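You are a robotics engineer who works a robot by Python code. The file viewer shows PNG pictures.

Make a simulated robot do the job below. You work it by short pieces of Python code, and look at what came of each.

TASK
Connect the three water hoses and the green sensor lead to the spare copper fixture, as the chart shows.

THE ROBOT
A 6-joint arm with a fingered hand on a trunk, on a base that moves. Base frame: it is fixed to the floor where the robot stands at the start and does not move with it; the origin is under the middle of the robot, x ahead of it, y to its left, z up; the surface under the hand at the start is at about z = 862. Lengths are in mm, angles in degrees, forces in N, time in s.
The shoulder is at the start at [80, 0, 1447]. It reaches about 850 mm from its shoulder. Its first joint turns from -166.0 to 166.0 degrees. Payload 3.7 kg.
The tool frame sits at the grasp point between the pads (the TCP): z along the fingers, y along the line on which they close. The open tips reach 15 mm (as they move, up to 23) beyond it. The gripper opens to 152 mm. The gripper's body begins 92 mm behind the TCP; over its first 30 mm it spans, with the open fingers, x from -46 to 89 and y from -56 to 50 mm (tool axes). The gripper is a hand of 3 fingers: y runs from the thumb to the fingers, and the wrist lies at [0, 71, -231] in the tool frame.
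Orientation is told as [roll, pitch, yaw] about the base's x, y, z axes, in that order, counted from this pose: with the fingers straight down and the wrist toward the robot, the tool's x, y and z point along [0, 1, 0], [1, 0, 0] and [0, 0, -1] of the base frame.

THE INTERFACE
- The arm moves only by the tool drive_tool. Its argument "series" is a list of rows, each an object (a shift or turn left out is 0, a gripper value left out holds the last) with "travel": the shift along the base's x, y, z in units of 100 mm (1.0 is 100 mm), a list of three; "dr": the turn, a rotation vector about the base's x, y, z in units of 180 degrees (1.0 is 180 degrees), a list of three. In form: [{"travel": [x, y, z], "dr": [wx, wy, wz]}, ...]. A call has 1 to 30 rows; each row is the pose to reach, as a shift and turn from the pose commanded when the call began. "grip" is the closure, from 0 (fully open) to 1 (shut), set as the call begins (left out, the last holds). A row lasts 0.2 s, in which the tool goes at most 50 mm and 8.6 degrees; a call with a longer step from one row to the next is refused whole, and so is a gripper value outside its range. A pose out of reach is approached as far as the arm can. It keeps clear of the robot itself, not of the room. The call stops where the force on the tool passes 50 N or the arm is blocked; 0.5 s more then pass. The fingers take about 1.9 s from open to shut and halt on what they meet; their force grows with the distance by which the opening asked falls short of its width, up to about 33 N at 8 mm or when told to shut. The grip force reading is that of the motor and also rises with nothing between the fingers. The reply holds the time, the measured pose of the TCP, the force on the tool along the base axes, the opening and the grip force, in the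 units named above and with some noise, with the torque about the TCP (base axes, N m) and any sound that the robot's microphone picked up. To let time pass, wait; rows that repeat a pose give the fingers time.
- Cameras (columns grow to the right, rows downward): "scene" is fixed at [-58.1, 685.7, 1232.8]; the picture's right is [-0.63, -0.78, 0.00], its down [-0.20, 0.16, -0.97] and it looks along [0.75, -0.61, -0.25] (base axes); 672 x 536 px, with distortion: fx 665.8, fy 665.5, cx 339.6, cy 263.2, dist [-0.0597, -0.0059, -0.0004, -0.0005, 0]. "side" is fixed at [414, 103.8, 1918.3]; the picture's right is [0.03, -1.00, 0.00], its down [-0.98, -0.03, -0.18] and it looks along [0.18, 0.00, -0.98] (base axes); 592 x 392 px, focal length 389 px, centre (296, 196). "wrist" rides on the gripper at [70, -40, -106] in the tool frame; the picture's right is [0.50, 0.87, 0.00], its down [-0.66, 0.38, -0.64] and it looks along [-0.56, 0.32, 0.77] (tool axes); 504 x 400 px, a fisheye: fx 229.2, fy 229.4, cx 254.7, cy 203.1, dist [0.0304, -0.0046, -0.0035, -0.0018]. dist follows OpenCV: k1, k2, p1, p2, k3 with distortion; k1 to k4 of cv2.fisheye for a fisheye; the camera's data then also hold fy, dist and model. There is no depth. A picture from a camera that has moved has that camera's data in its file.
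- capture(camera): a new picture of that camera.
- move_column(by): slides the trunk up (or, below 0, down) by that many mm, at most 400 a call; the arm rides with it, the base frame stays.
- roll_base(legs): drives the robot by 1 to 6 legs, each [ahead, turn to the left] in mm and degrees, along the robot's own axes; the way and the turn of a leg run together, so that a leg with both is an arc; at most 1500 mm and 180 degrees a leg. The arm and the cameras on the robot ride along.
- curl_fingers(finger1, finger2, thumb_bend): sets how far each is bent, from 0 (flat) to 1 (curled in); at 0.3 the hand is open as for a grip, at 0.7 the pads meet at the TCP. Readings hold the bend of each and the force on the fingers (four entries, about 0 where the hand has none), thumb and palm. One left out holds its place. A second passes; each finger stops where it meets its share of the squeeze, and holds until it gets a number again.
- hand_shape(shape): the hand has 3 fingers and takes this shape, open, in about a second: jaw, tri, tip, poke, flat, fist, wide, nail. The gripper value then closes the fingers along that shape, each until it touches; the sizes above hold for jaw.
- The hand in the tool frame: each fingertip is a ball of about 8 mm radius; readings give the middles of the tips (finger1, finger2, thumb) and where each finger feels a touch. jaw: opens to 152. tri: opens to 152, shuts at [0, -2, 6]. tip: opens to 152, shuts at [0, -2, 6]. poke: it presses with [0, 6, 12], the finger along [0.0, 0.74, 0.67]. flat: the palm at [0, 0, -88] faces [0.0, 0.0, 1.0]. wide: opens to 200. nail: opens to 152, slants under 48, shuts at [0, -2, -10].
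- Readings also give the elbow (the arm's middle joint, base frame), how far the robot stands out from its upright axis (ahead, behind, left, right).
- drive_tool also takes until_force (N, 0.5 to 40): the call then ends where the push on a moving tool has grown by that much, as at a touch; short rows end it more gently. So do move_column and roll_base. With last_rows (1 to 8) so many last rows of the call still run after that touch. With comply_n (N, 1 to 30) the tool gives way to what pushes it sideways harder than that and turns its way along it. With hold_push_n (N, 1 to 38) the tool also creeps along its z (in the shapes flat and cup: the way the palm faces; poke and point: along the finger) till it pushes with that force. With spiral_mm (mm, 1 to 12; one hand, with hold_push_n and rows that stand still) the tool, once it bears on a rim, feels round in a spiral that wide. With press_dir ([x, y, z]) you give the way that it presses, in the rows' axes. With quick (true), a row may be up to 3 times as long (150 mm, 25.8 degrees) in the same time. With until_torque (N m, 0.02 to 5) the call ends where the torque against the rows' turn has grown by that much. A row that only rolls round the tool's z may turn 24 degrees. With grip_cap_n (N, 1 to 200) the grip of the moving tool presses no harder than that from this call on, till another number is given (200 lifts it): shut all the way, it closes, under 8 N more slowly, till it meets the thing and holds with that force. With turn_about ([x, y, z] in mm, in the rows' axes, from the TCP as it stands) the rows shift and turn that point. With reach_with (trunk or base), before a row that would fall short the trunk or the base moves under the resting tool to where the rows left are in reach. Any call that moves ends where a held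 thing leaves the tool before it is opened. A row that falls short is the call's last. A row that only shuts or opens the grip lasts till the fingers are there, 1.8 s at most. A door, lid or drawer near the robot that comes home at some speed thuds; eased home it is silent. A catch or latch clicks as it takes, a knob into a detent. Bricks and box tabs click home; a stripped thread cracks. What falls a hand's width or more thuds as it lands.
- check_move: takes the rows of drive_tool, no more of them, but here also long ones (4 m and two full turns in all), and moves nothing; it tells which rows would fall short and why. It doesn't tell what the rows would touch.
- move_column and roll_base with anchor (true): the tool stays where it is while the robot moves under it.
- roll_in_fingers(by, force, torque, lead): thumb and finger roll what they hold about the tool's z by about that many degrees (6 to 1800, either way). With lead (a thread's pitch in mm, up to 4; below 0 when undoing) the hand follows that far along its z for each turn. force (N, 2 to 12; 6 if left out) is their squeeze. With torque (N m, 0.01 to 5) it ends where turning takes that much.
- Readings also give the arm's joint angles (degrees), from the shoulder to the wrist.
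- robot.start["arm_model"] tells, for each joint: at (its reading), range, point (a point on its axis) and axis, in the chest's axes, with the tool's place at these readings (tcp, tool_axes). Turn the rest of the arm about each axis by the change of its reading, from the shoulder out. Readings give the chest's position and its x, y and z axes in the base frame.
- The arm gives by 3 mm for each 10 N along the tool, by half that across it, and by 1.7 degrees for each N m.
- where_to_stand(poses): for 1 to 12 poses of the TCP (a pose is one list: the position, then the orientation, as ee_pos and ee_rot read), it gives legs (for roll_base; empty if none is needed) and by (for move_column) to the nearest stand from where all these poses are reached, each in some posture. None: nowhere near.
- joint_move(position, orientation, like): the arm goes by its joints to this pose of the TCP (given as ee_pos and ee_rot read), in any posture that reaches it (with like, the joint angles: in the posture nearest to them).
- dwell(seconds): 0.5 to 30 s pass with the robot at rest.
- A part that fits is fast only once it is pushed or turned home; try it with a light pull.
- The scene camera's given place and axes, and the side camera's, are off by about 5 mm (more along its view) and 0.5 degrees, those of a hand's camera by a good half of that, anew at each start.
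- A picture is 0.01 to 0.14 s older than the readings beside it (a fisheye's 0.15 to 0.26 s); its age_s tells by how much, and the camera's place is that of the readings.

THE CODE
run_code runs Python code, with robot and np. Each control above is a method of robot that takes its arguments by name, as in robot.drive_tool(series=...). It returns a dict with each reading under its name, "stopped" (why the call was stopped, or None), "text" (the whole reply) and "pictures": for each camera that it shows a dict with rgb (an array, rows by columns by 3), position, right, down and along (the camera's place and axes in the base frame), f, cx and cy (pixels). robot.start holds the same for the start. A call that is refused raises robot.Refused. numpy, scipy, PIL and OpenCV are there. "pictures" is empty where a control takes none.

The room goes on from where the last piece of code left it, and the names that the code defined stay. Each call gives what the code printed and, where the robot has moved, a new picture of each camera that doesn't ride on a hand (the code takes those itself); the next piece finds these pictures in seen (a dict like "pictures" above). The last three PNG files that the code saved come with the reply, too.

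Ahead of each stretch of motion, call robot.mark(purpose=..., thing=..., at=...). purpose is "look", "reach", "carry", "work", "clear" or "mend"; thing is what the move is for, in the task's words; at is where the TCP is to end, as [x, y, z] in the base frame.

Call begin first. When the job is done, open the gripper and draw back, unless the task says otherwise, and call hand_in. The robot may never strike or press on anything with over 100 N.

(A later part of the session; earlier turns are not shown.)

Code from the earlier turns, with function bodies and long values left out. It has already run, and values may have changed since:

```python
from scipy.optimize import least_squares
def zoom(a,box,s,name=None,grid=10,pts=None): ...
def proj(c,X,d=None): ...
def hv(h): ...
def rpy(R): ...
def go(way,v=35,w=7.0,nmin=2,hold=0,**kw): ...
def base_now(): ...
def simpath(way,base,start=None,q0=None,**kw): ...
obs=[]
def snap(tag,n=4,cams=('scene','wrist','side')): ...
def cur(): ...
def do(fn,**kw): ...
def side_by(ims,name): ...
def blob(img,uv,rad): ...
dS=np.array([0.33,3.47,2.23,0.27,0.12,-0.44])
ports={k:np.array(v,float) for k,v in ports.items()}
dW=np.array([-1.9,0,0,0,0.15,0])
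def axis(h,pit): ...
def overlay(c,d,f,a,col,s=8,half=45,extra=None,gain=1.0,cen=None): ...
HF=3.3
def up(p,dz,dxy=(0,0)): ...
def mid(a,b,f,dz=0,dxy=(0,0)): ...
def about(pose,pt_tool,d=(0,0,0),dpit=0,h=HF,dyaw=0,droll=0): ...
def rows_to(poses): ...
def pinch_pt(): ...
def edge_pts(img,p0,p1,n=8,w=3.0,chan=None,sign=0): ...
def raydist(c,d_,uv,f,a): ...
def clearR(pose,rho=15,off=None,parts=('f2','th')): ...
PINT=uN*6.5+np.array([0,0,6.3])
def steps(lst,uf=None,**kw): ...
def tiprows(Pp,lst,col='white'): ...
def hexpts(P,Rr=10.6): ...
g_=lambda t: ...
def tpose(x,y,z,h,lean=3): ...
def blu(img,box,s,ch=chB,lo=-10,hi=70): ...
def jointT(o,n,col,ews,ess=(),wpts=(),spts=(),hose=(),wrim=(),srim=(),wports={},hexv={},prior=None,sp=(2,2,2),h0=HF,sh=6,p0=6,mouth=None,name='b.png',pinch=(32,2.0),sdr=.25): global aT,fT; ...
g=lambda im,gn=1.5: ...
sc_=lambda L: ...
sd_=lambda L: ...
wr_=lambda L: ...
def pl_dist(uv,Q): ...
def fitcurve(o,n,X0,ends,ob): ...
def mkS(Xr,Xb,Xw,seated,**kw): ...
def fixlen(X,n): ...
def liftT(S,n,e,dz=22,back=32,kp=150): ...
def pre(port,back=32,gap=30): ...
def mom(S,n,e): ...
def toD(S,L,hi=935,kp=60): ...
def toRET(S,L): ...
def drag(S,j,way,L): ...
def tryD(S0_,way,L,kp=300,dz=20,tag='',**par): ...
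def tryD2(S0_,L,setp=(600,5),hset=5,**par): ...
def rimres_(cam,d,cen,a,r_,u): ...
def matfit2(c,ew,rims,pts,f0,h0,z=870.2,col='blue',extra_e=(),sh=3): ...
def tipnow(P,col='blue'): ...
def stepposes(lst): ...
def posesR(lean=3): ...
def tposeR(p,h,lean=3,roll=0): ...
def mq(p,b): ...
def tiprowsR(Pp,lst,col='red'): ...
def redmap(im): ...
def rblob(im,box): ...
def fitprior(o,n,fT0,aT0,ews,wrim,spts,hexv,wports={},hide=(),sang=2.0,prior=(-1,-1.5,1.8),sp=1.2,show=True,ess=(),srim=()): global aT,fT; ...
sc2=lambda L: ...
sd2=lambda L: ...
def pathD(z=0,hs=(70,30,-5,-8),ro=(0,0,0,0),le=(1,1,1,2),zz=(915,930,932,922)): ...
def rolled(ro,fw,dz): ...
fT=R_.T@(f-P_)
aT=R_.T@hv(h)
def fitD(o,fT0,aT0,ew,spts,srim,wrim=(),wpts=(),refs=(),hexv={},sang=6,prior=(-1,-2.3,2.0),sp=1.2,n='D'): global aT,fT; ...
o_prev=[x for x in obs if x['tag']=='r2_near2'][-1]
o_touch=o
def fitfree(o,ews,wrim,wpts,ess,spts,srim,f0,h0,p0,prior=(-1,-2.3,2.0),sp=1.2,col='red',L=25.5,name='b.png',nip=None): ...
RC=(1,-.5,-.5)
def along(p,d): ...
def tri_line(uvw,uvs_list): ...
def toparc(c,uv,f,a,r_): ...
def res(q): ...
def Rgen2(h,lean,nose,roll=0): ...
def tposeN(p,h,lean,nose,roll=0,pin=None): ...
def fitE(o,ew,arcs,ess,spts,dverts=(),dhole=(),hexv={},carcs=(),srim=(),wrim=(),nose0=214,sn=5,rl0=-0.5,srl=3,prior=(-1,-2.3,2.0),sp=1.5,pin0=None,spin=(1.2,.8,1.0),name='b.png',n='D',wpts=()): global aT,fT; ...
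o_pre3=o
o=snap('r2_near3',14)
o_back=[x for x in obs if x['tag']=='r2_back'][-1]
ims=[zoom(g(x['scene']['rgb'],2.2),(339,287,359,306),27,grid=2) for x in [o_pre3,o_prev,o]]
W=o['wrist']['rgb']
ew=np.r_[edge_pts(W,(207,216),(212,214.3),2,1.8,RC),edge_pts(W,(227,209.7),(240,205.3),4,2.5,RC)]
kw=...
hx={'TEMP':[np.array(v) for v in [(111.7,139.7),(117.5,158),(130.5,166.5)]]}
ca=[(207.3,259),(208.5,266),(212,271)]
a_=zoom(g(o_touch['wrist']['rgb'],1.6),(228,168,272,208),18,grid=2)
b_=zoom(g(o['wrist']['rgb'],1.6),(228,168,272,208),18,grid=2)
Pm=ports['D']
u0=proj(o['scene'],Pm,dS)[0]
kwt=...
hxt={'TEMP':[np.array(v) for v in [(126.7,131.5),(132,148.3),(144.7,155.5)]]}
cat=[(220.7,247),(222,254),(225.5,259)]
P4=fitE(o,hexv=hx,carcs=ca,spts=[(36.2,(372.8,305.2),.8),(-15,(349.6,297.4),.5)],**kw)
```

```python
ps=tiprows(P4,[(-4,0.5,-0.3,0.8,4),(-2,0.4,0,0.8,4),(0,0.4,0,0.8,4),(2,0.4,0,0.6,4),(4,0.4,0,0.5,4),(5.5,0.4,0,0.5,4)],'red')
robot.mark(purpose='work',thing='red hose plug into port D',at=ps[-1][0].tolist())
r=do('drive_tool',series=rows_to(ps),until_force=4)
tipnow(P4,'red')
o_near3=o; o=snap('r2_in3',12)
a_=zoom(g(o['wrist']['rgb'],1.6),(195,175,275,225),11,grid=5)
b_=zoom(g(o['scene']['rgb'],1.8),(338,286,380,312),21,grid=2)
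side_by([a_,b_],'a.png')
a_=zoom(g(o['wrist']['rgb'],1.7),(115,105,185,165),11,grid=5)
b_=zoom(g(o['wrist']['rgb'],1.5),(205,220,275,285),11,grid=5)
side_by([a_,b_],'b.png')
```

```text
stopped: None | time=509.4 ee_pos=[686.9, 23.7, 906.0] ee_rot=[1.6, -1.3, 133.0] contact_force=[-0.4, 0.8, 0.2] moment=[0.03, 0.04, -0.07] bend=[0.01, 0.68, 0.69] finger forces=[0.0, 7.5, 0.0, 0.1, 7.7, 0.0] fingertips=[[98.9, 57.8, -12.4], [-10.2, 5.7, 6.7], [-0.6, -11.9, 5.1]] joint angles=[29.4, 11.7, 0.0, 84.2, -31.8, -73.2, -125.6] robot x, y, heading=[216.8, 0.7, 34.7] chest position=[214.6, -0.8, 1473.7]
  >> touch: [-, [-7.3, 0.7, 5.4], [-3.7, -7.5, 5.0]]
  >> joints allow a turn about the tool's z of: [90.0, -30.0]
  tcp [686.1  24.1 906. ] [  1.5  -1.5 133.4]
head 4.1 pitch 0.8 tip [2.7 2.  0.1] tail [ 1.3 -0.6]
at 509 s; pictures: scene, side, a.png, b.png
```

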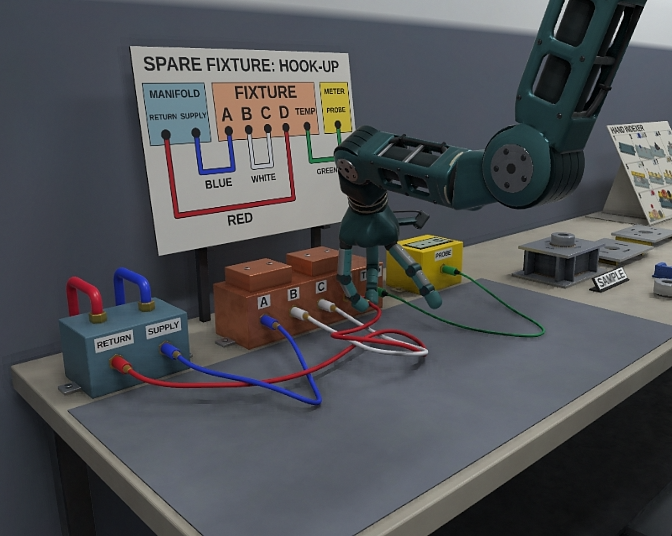

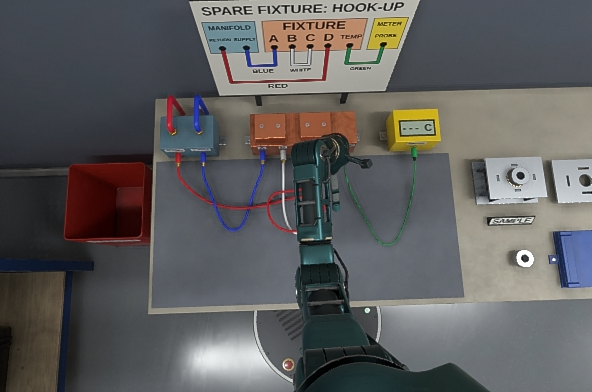

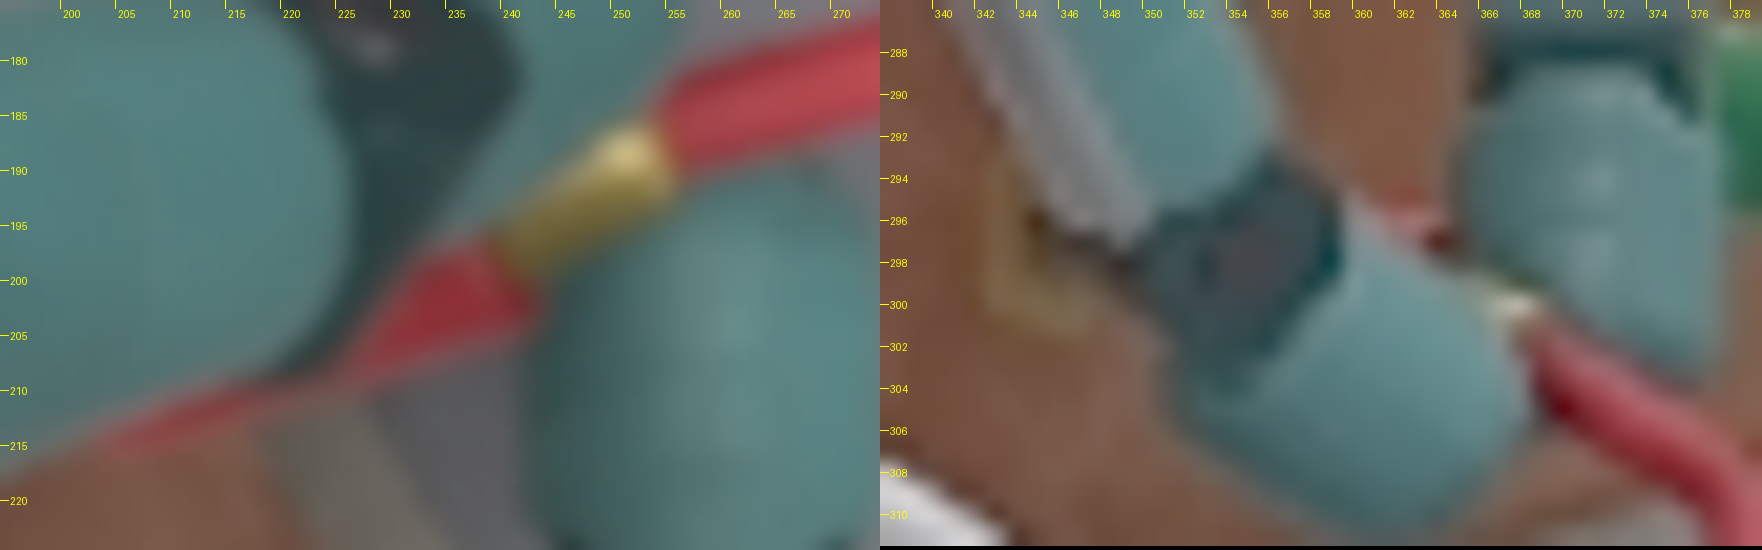

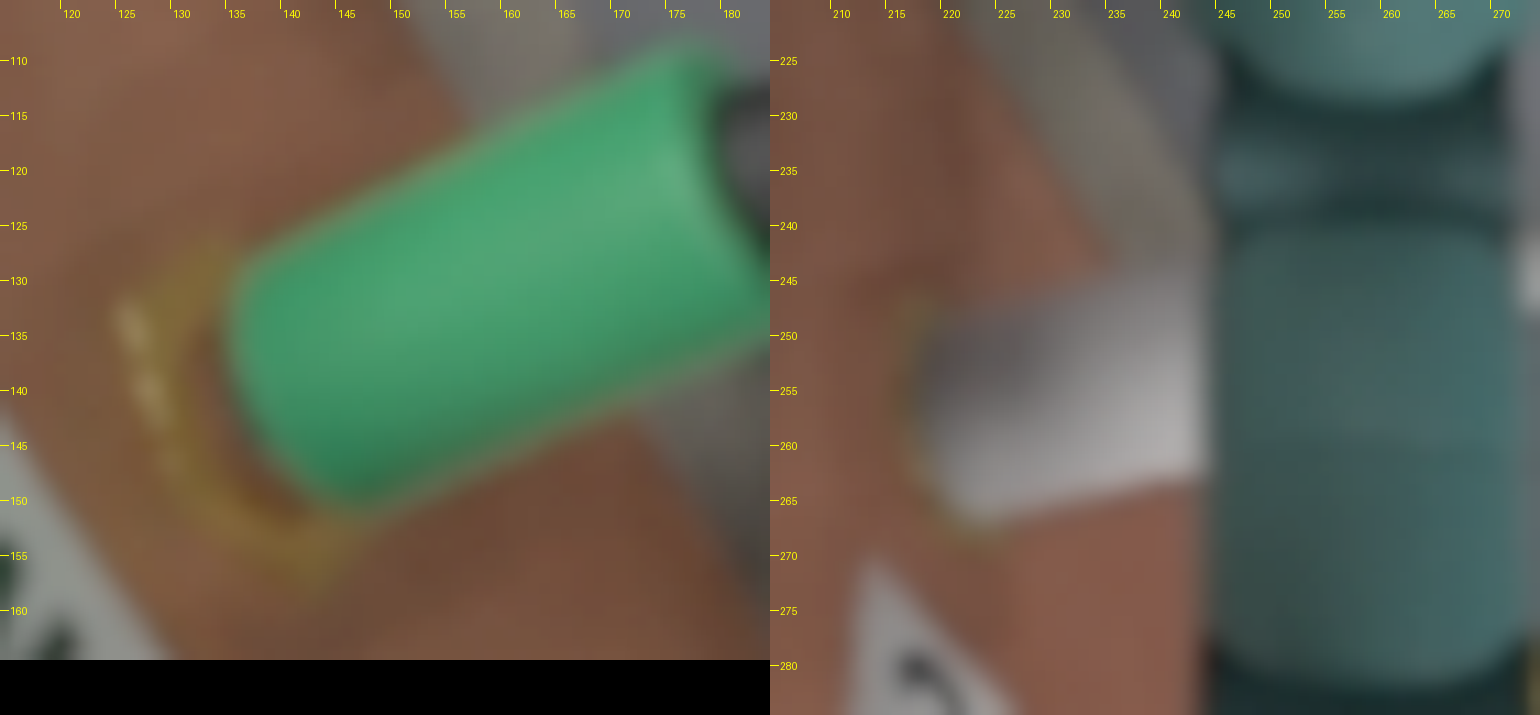

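```python
print(pinch_pt())
hx={'TEMP':[np.array(v) for v in [(125,131.5),(130.7,150.5),(143.3,159)]]}; ca=[(217.3,255),(218.7,262),(222,267)]
P5=fitE(o,hexv=hx,carcs=ca,spts=[(36.2,(369,302.7),.8)],name=None,**kw)
c0=cur(); pp=pinch_pt()+[0,0,2]
for dy,dp in [(0,0),(-4,3),(-6,5),(-8,6),(-8,9)]:
    p=about(c0,pp,d=hv(HF)*13.5,dpit=dp,dyaw=dy); print(dy,dp,clearR(p,rho=8),'f1',(p[0]+p[1]@np.array([98.9,57.8,-12.4])).round(0))
```

```text
[-5.4 -3.1  5.9]
q [ -0.7  -1.9   1.5 219.3  -3.   -0.1   0.2  -0.2  -0.3  -0.3  -0.1] rms 0.52
tip [2.9 0.5 0.9] sd [0.6 1.1 1.6] head 4.0 pitch 0.9
res [-0.4 -0.2  1.3 -0.2 -0.4  0.1 -0.6  0.1  0.2 -0.2  0.7 -1.  -0.3  0.4  0.7  1.1 -0.2  0.8 -0.8  0.2 -0.7  0.4]
0 0 {'f2': 11.4, 'th': -2.0} f1 [588.  -1. 922.]
-4 3 {'f2': 11.0, 'th': 3.0} f1 [586.   7. 916.]
-6 5 {'f2': 11.3, 'th': 6.0} f1 [585.  11. 912.]
-8 6 {'f2': 10.8, 'th': 8.1} f1 [584.  16. 910.]
-8 9 {'f2': 13.2, 'th': 10.7} f1 [583.  16. 904.]
at 509 s; pictures: none, as the robot has not moved
```

```python
robot.mark(purpose='work',thing='push the red hose plug home in port D',at=(cur()[0]+hv(HF)*13).tolist())
r=steps([(3,0,0,1,-1.3),(5.5,0,0,2.3,-3),(8,0,0,3.7,-4.6),(10,0,0,4.7,-5.7),(11.5,0,0,5.3,-6.3)])
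print(r['text'] if 'heard' in r['text'] else '')
print(clearR(cur(),rho=8))
o=snap('r2_push1',10)
a_=zoom(g(o['wrist']['rgb'],1.6),(175,170,275,240),8,grid=5)
b_=zoom(g(o['scene']['rgb'],1.8),(336,284,378,314),19,grid=2)
side_by([a_,b_],'a.png')
```

```text
stopped: None | time=510.9 ee_pos=[693.5, 25.8, 905.0] ee_rot=[-1.8, 1.8, 126.9] contact_force=[-7.2, 1.3, 0.4] moment=[-0.02, 0.07, 0.03] bend=[0.01, 0.67, 0.69] finger forces=[0.0, 4.8, 0.1, 0.0, 2.7, 0.0] fingertips=[[98.9, 57.8, -12.4], [-11.8, 7.0, 6.8], [-0.7, -11.0, 6.6]] joint angles=[28.4, 11.3, 0.0, 83.6, -35.7, -72.7, -116.2] robot x, y, heading=[216.8, 0.7, 34.7] chest position=[212.6, -1.3, 1473.8]
  >> touch: [-, [-9.2, 1.2, 7.0], [-4.3, -5.7, 5.2]]
  >> joints allow a turn about the tool's z of: [90.0, -40.0]
  tcp [694.   24.  904.7] [ -1.9   1.5 127.1]

{'f2': 15.5, 'th': 10.4}
at 511 s; pictures: scene, side, a.png
```

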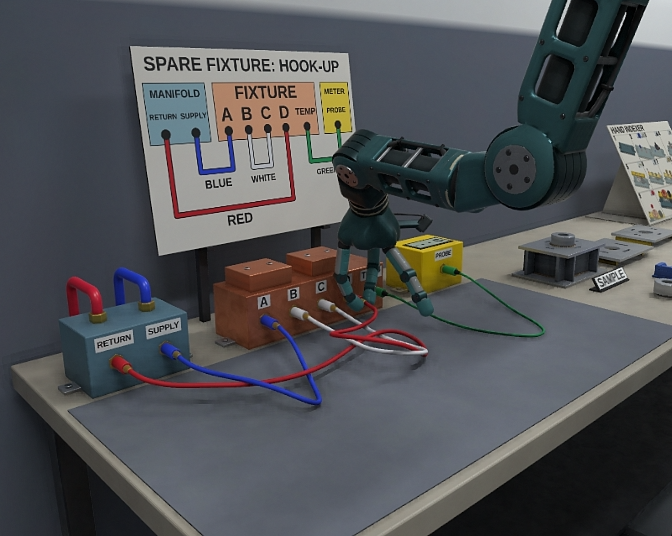

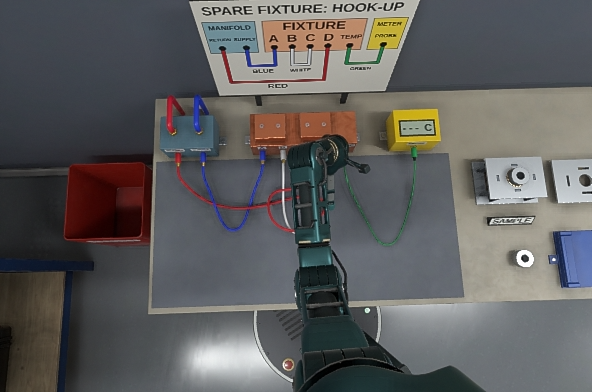

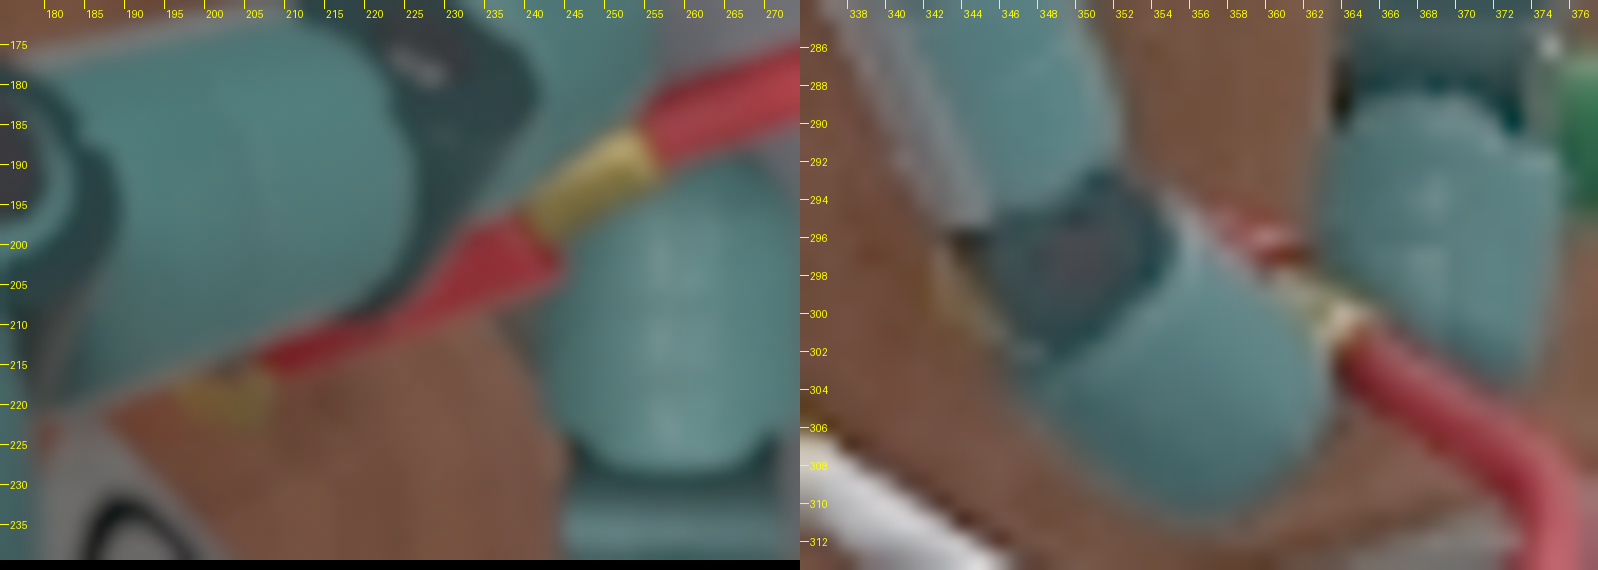

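```python
r=steps([(3,0,0,.3,-.3),(6,0,0,.6,-.6),(9,0,0,.9,-.9),(11.5,0,0,1,-1)])
print([l for l in r['text'].split('\n') if 'heard' in l])
print(clearR(cur(),rho=8))
o=snap('r2_push2',10)
a_=zoom(g(o['wrist']['rgb'],1.6),(175,170,275,240),8,grid=5)
b_=zoom(g(o['scene']['rgb'],1.8),(336,284,378,314),19,grid=2)
side_by([a_,b_],'a.png')
```

```text
stopped: None | time=512.2 ee_pos=[700.4, 26.1, 904.0] ee_rot=[-2.5, 2.0, 125.9] contact_force=[-11.7, 1.3, -1.4] moment=[0.02, 0.07, 0.06] bend=[0.01, 0.68, 0.68] finger forces=[0.1, 11.7, 0.1, 0.0, 7.5, 0.0] fingertips=[[98.9, 57.8, -12.4], [-11.1, 5.9, 6.1], [-0.4, -9.8, 5.3]] joint angles=[28.2, 12.3, 0.0, 81.8, -36.3, -72.2, -114.4] robot x, y, heading=[216.8, 0.7, 34.7] chest position=[210.7, -0.3, 1472.7]
  >> touch: [-, [-9.7, 1.2, 5.0], [-4.2, -7.1, 5.6]]
  >> joints allow a turn about the tool's z of: [110.0, -40.0]
  >> heard: snap
  tcp [701.3  26.1 903.6] [ -2.6   1.9 126.2]
['heard: snap']
{'f2': 8.0, 'th': 4.1}
at 512 s; pictures: scene, side, a.png
```

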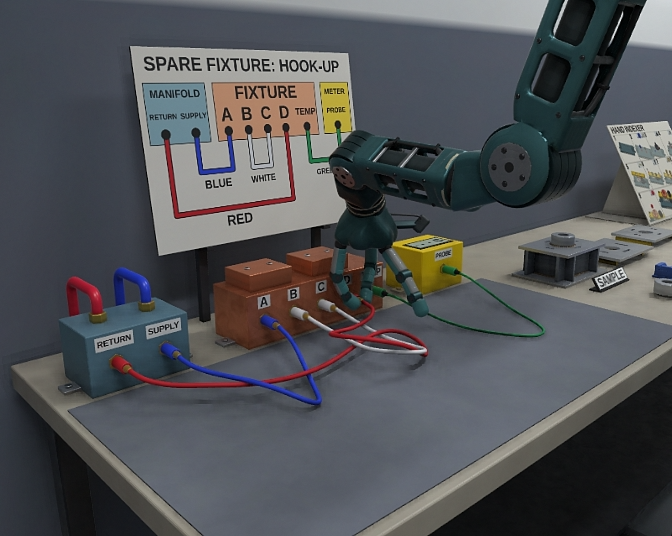

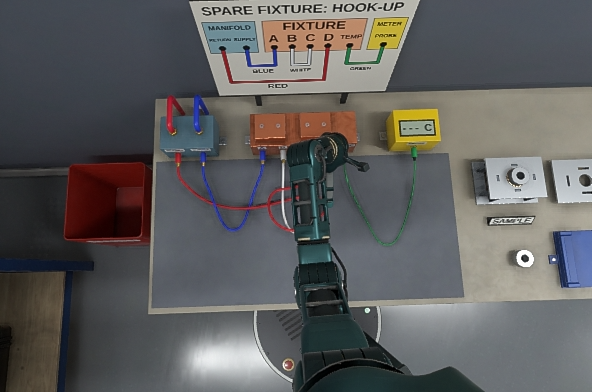

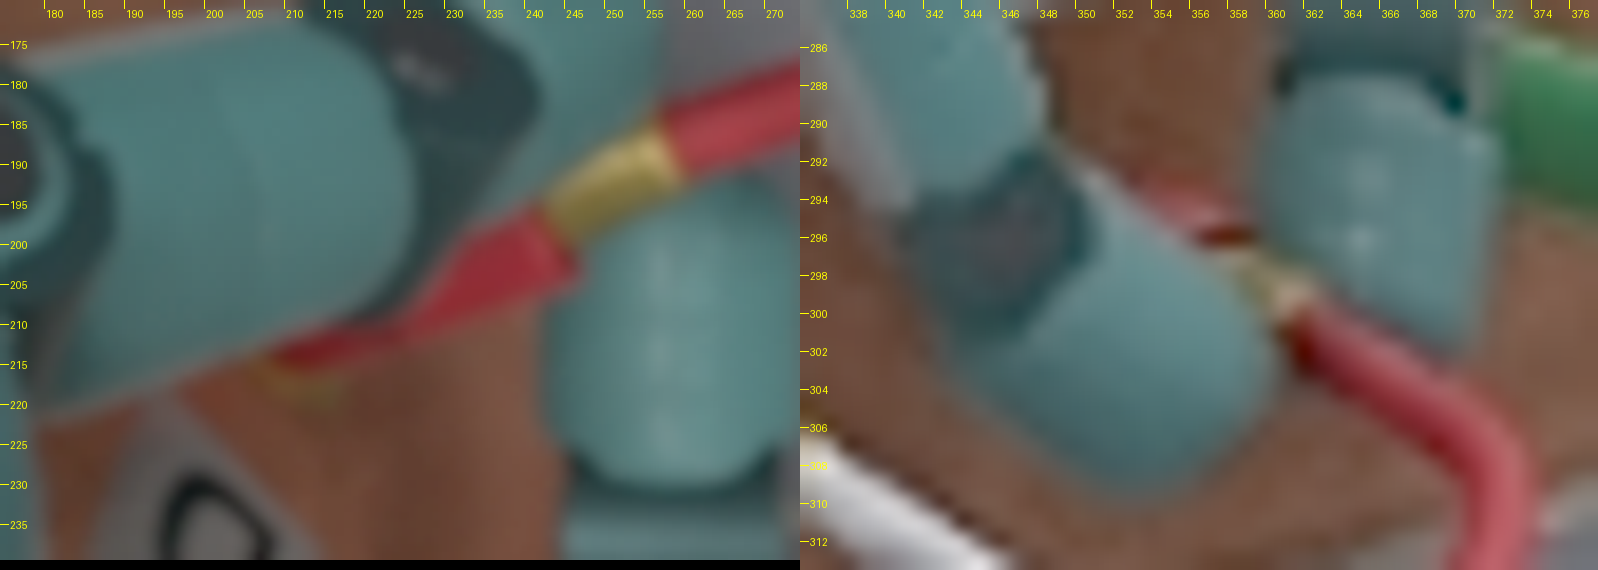

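```python
robot.mark(purpose='work',thing='light pull on the red hose plug in D',at=(cur()[0]-hv(HF)*5).tolist())
r=steps([(-4,0,0),(-8,0,0),(-11,0,0),(-12.5,0,0),(-12.5,0,0),(-12.5,0,0)])
print(clearR(cur(),rho=18))
o=snap('r2_pull',10)
a_=zoom(g(o['wrist']['rgb'],1.6),(175,170,275,240),8,grid=5)
b_=zoom(g(o['scene']['rgb'],1.8),(336,284,378,314),19,grid=2)
side_by([a_,b_],'a.png')
```

```text
stopped: None | time=513.6 ee_pos=[698.0, 26.6, 907.0] ee_rot=[-3.4, 2.5, 125.9] contact_force=[2.6, 1.8, 0.2] mean force=[1.49, 2.11, 0.47] moment=[-0.01, -0.02, -0.01] bend=[0.01, 0.67, 0.7] finger forces=[0.0, 7.1, 0.0, 0.0, 4.4, 0.0] fingertips=[[98.9, 57.8, -12.4], [-9.9, 5.6, 8.3], [-0.2, -10.8, 7.6]] joint angles=[28.2, 10.8, 0.0, 84.5, -36.3, -72.2, -114.3] robot x, y, heading=[216.9, 0.7, 34.7] chest position=[214.8, -0.7, 1472.7]
  >> touch: [-, [-8.1, 1.2, 8.1], [-3.3, -6.8, 6.9]]
  >> joints allow a turn about the tool's z of: [90.0, -40.0]
  tcp [699.5  25.3 906.9] [ -3.5   2.4 126.1]
{'f2': 8.8, 'th': 4.7}
at 514 s; pictures: scene, side, a.png
```

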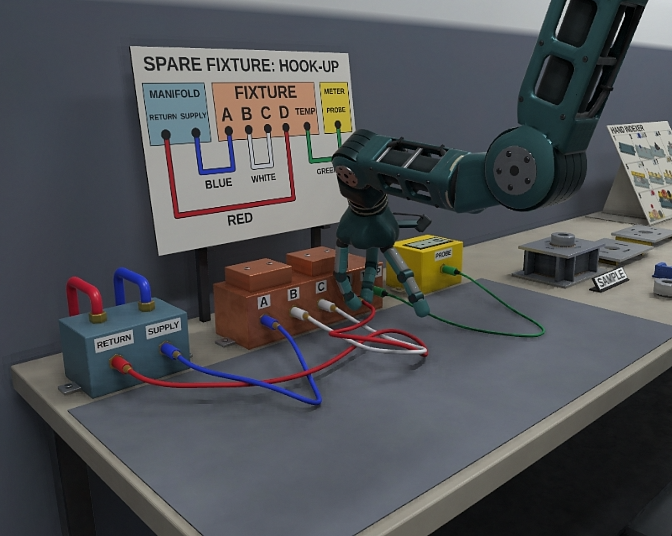

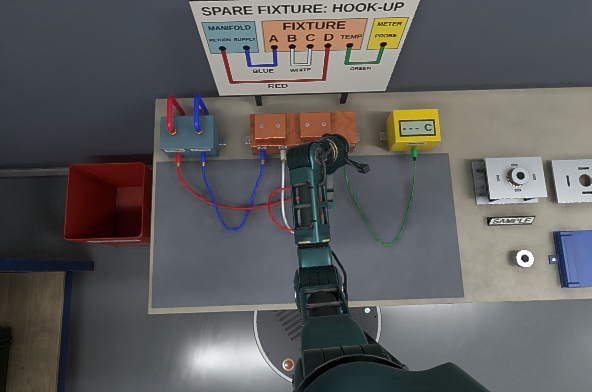

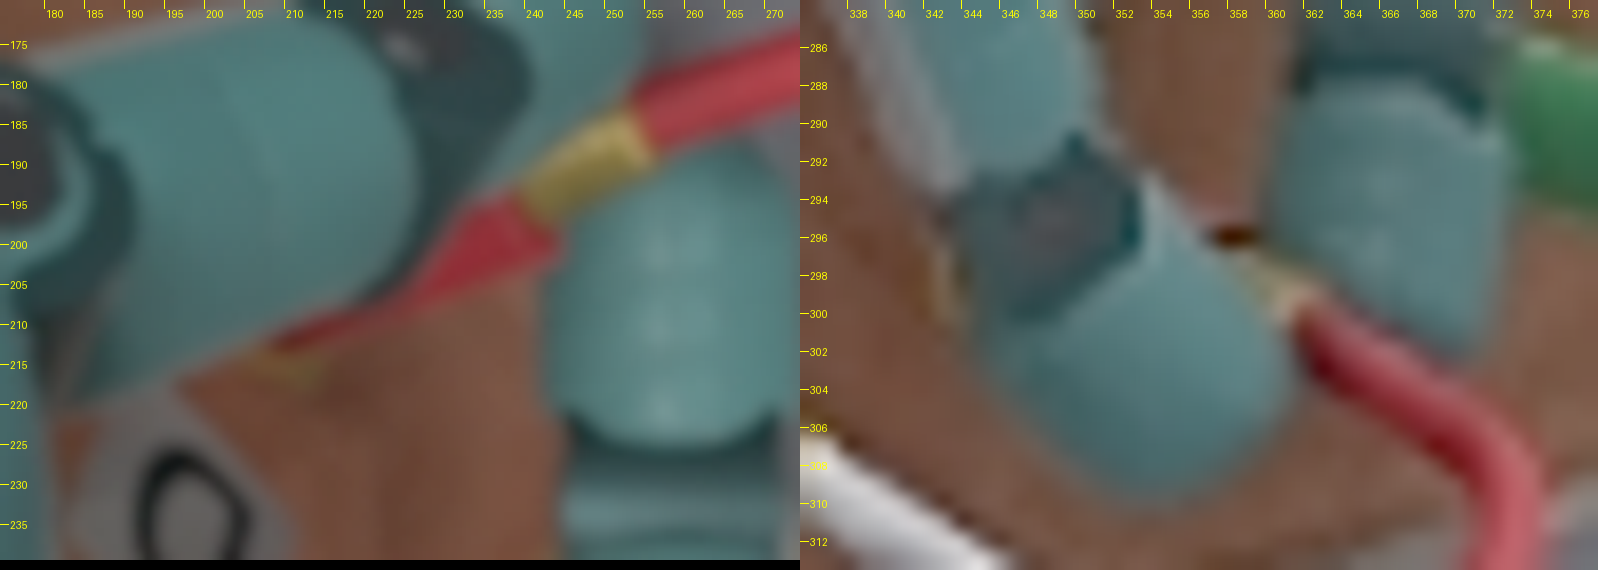

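```python
r=steps([(-2.5,0,0),(-2.5,0,0),(-2.5,0,0)])
o_p=snap('r2_pull2',4)
robot.mark(purpose='clear',thing='red hose plug in D',at=(cur()[0]+[-4,0,24]).tolist())
r=do('curl_fingers',finger2=0.632,thumb_bend=0.632)
o=snap('r2_open',12)
a_=zoom(g(o['wrist']['rgb'],1.5),(175,170,275,240),8,grid=5)
b_=zoom(g(o['scene']['rgb'],1.8),(336,274,396,314),14,grid=5)
side_by([a_,b_],'a.png')
zoom(g(o['wrist']['rgb'],1.5),(140,85,250,165),13,'b.png',grid=5)
zoom(g(o_back['scene']['rgb'],1.5),(425,255,470,285),25,'c.png',grid=5)
```

```text
stopped: None | time=514.7 ee_pos=[694.1, 26.1, 907.2] ee_rot=[-3.2, 2.5, 125.8] contact_force=[1.2, 0.6, 1.1] mean force=[1.38, 0.56, -0.99] moment=[0.02, 0.01, 0.02] bend=[0.01, 0.67, 0.69] finger forces=[0.0, 4.1, 0.1, 0.0, 3.2, 0.0] fingertips=[[98.9, 57.8, -12.4], [-11.6, 7.6, 8.0], [0.6, -9.6, 6.0]] joint angles=[28.2, 10.3, 0.0, 85.2, -36.3, -72.6, -114.5] robot x, y, heading=[216.8, 0.7, 34.7] chest position=[214.0, -0.4, 1473.8]
  >> touch: [-, [-8.0, 1.4, 6.9], [-3.3, -4.9, 6.9]]
  >> joints allow a turn about the tool's z of: [90.0, -40.0]
  tcp [694.2  25.4 907.1] [ -3.3   2.3 126.2]
stopped: None | time=515.6 ee_pos=[695.1, 25.4, 905.5] ee_rot=[-3.3, 2.4, 125.8] contact_force=[-0.4, -0.4, -0.9] mean force=[0.31, 0.51, 0.24] moment=[0.02, -0.04, -0.02] bend=[0.01, 0.63, 0.63] finger forces=[0.0, 0.1, 0.0, 0.0, 0.1, 0.0] fingertips=[[98.9, 57.8, -12.4], [-19.6, 10.2, 6.7], [0.3, -22.7, 5.8]] joint angles=[28.2, 10.2, 0.0, 85.2, -36.3, -72.6, -114.6] robot x, y, heading=[216.8, 0.7, 34.7] chest position=[214.3, -0.6, 1473.7]
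  tcp [693.8  25.3 905.4] [ -3.2   2.3 126.3]
at 516 s; pictures: scene, side, a.png, b.png, c.png
```

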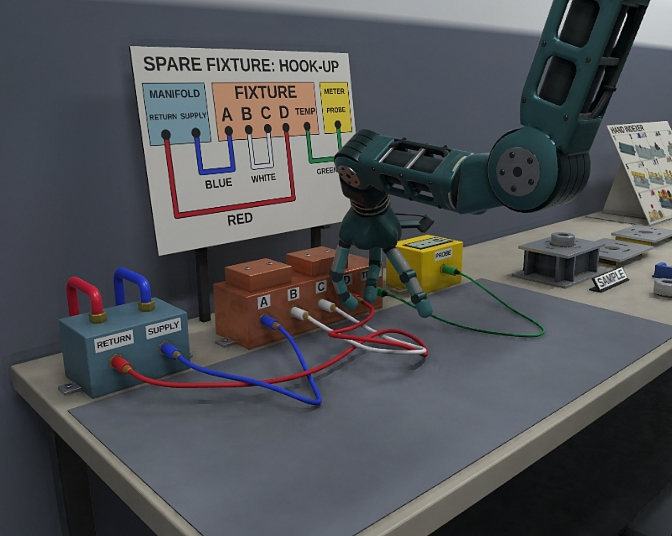

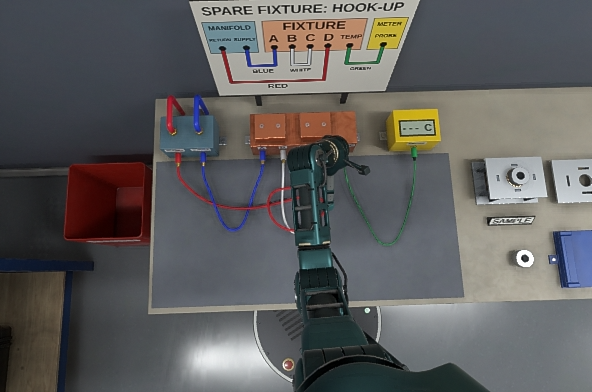

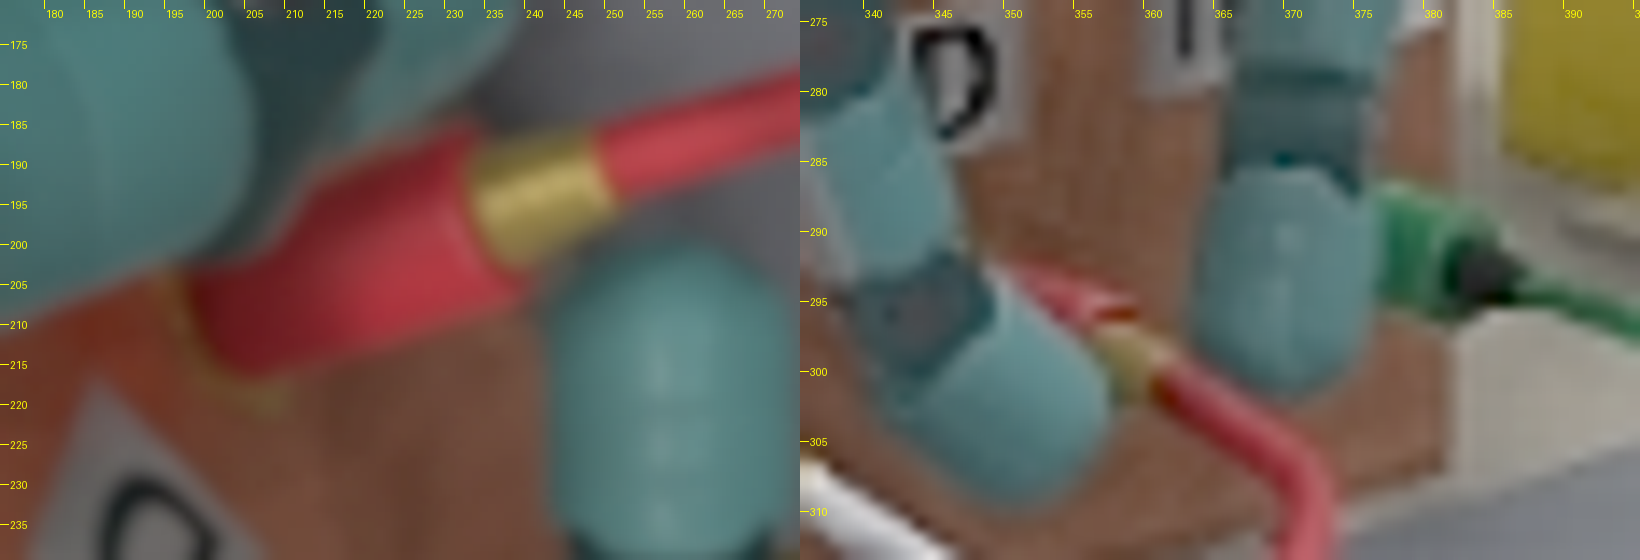

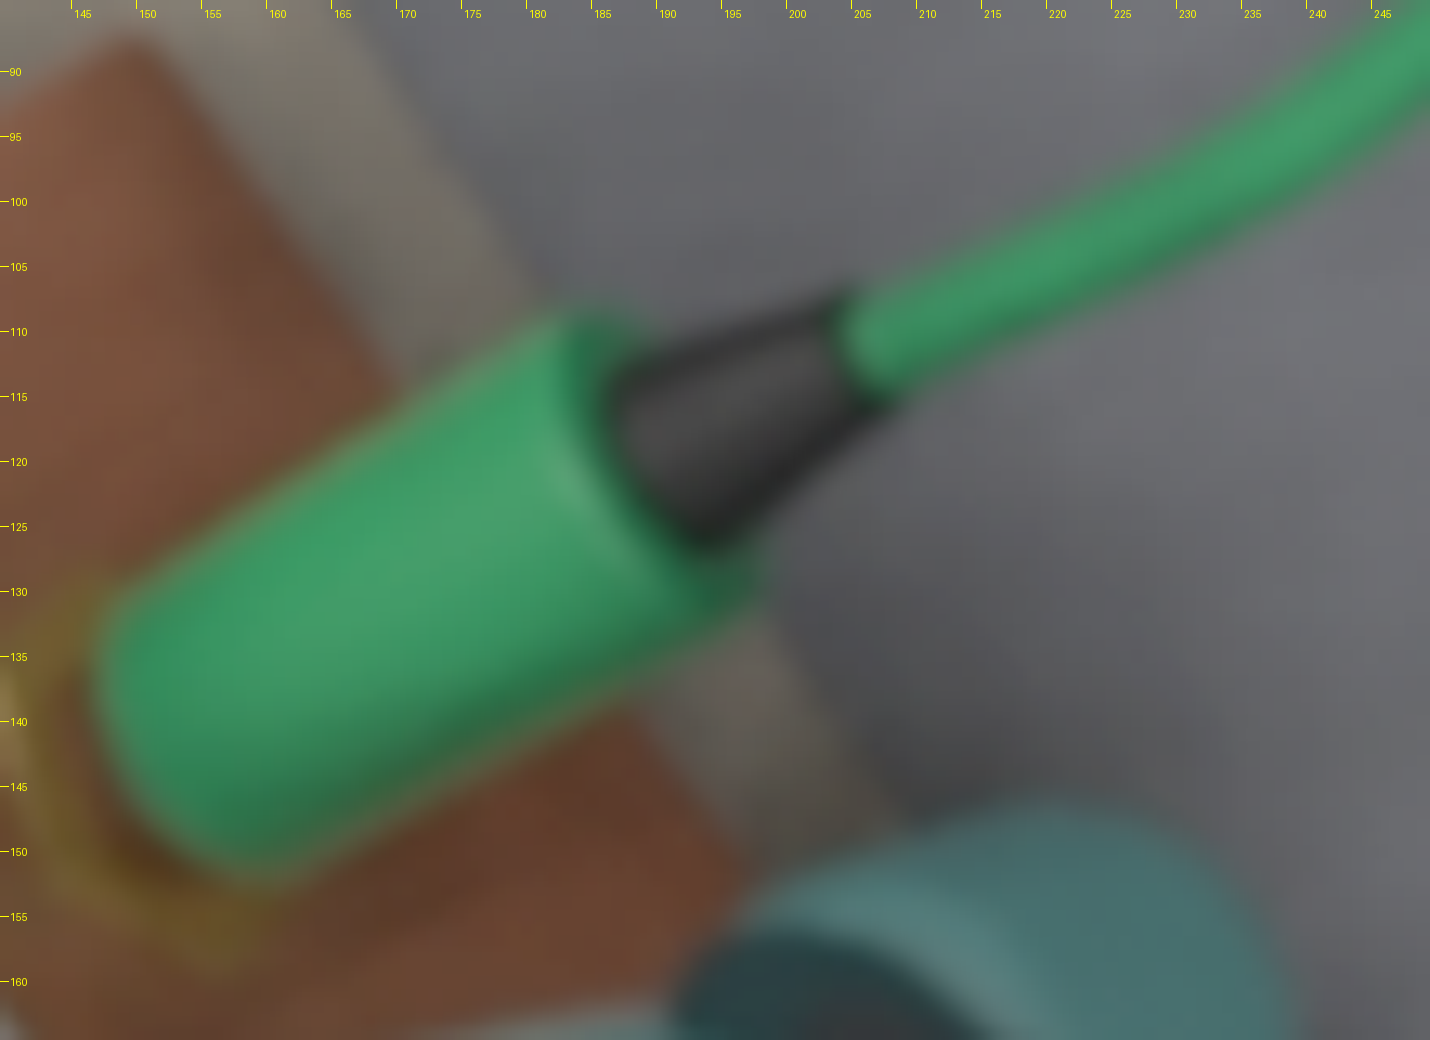

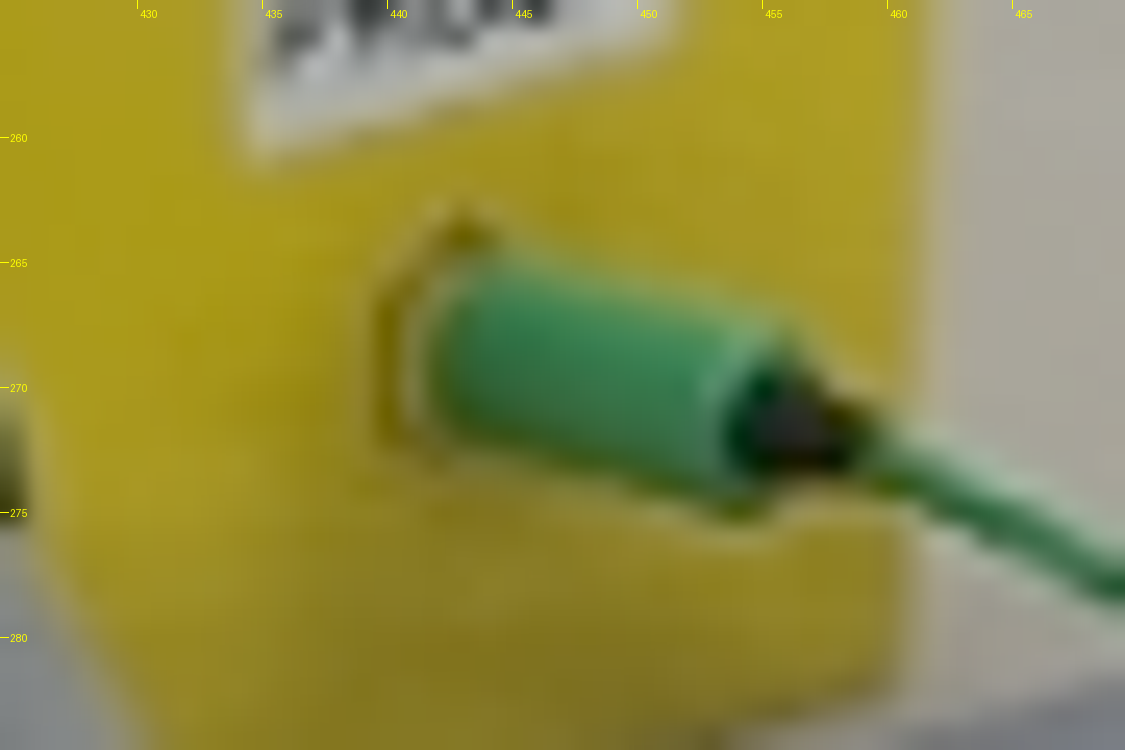

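```python
GC=(-.5,1,-.5)
def fitG(o,n,ews,arcs,hexv=(),spts=(),prior=(-1,-2.3,1.8),sp=1.3,name='b.png',gap0=3.5,sgap=3,wpts=()):
    c=o['wrist']; A=axis(HF,0)
    def un(q):
        a=axis(q[4],q[5]); P=ports[n]+q[:3]; return P-a*q[3],a,P
    def res(q):
        f,a,P=un(q); off=-q[:3]+q[6:9]
        R=[(q[:3]-np.array(prior))/sp,[(q[3]-gap0)/sgap,(q[4]-HF)/2,q[5]/2],q[6:9]/.7]
        for e in ews: R.append([(raydist(c,dW,u,f,a)-7.2)/.25 for u in e])
        R.append([(toparc(c,uv,f,a,r_)-s_)/sg for uv,r_,s_,sg in arcs])
        for s_,uv,sg in wpts: R.append((proj(c,f-a*s_,dW)[0]-np.array(uv))/sg)
        for s_,uv,sg in spts: R.append((proj(o['scene'],f-a*s_+off,dS)[0]-np.array(uv))/sg)
        uv=proj(c,hexpts(P+A*1.5,10.6),dW)
        for v in hexv: R.append((uv[np.argmin(np.linalg.norm(uv-np.array(v),axis=1))]-np.array(v))/1.2)
        return np.concatenate(R)
    s=least_squares(res,np.r_[prior,gap0,HF,0,0,0,0]+1e-3); q=s.x; f,a,P=un(q); sd=np.sqrt(np.diag(np.linalg.inv(s.jac.T@s.jac)))
    print('offset',q[:3].round(1),'gap %.1f(%.1f) head %.1f pitch %.1f rms %.2f'%(q[3],sd[3],q[4],q[5],np.std(s.fun)))
    P_,R_=cur(); print('rear',(f-a*26).round(1),'rear in tool',(R_.T@(f-a*26-P_)).round(1))
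    off=-q[:3]+q[6:9]; ex=[(f-a*38,2.8,'cyan'),(P,9.9,'lime')]
    if name: side_by([overlay(c,dW,f,a,'green',s=8,half=50,gain=1.4,extra=ex),overlay(o['scene'],dS,f+off,a,'green',s=17,half=24,gain=1.5,extra=[(e[0]+off,e[1],e[2]) for e in ex])],name)
    return f,a,P
W=o['wrist']['rgb']
g1=edge_pts(W,(152,128),(180,109.7),7,3,GC); g2=edge_pts(W,(165,151),(192,135),7,3,GC)
fg,ag,Pg=fitG(o,'TEMP',[g1,g2],[((148,144),7.2,0,.5),((184.3,121.5),7.2,26,.5)],hexv=[(138.3,134.5),(143.7,151.3),(156.3,159.7)],spts=[(26,(382.5,292.6),.8)])
print('cone end s',toparc(o['wrist'],(204.5,112),fg,ag,2.8),'cone radii',[round(raydist(o['wrist'],dW,np.array(u),fg,ag),1) for u in [(189.5,112),(195.7,126.3),(204,107),(208,116.3),(215,102.3),(218,110)]])
```

```text
offset [-3.1 -1.3  1.2] gap 2.1(0.6) head 2.5 pitch 0.3 rms 0.55
rear [710.6 -27.6 899.8] rear in tool [ 18.1 -52.3   6.6]
cone end s 36.330875235848396 cone radii [np.float64(3.9), np.float64(4.3), np.float64(2.4), np.float64(2.8), np.float64(1.9), np.float64(2.3)]
at 516 s; pictures: b.png
```

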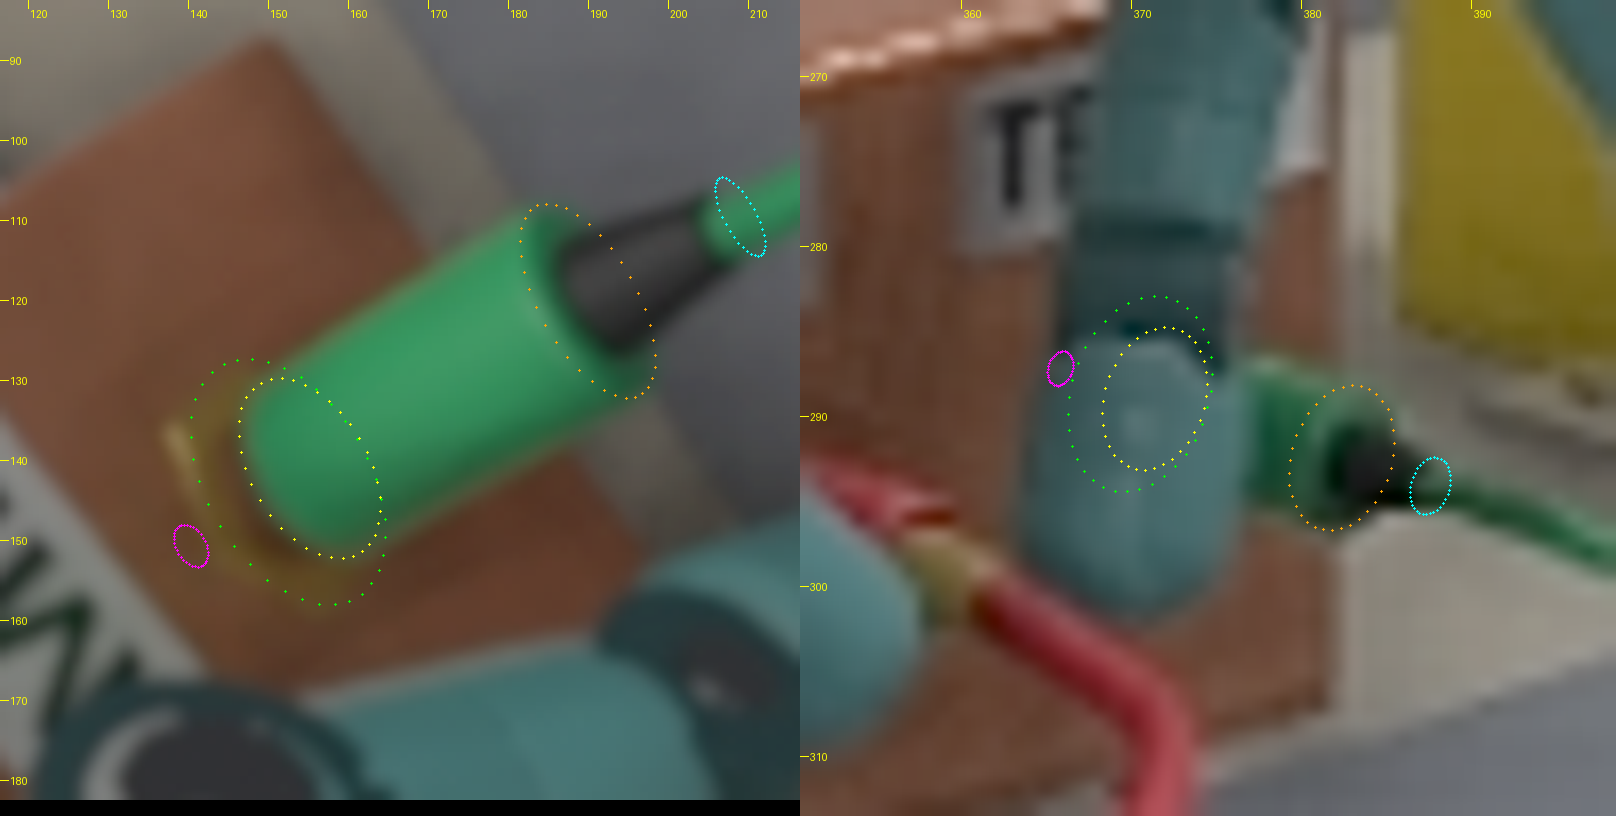

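```python
pinT=fg-ag*(26+7.3)+[0.3,0,0.2]
gT=tposeN(pinT,3.0,6,210,0)
c0=cur()
way=[up(c0,14,(-2,0)),up(mid(c0,gT,.12),25,(-3,0)),up(mid(c0,gT,.88),25,(-2,0)),up(gT,13),gT]
print([clearR(p,rho=18) for p in way],simpath(way,base_now(),v=18,w=6)[0])
robot.mark(purpose='reach',thing='green sensor plug in TEMP, by its tail',at=gT[0].tolist())
r=go(way,v=16,w=6,hold=1)
print(gT[0].round(1),rpy(gT[1]).round(1))
o=snap('gT_down',10); c=o['wrist']; P_,R_=cur()
a_=overlay(c,dW,P_+R_@PINT+ag*33.3,ag,'green',s=8,half=50,extra=[(P_+R_@PINT-ag*3.0,2.6,'cyan')],gain=1.3)
b_=zoom(g(o['scene']['rgb'],1.6),(336,274,406,314),12,grid=5)
side_by([a_,b_],'a.png')
```

```text
[{'f2': 18.4, 'th': 14.8}, {'f2': 21.3, 'th': 18.6}, {'f2': 19.9, 'th': 19.8}, {'f2': 15.8, 'th': 16.1}, {'f2': 13.5, 'th': 14.0}] [40, 38, 40, 42, 45, 47]
stopped: None | time=517.4 ee_pos=[695.9, -30.2, 907.1] ee_rot=[-5.3, 3.2, 122.3] contact_force=[-0.2, -0.8, 0.9] moment=[-0.02, -0.02, 0.01] bend=[0.01, 0.63, 0.63] finger forces=[0.0, 0.0, 0.0, 0.0, 0.0, 0.1] fingertips=[[98.9, 57.8, -12.4], [-19.6, 10.2, 6.7], [0.3, -22.7, 5.8]] joint angles=[36.7, 9.4, 0.0, 86.0, -34.3, -67.9, -117.6] robot x, y, heading=[216.8, 0.7, 34.7] chest position=[214.2, -0.7, 1473.7]
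  >> joints allow a turn about the tool's z of: [100.0, -40.0]
  tcp [697.2 -29.7 907.5] [ -5.4   3.  122.7]
[696.5 -28.3 905.6] [ -5.2   3.  122.9]
at 517 s; pictures: scene, side, a.png
```

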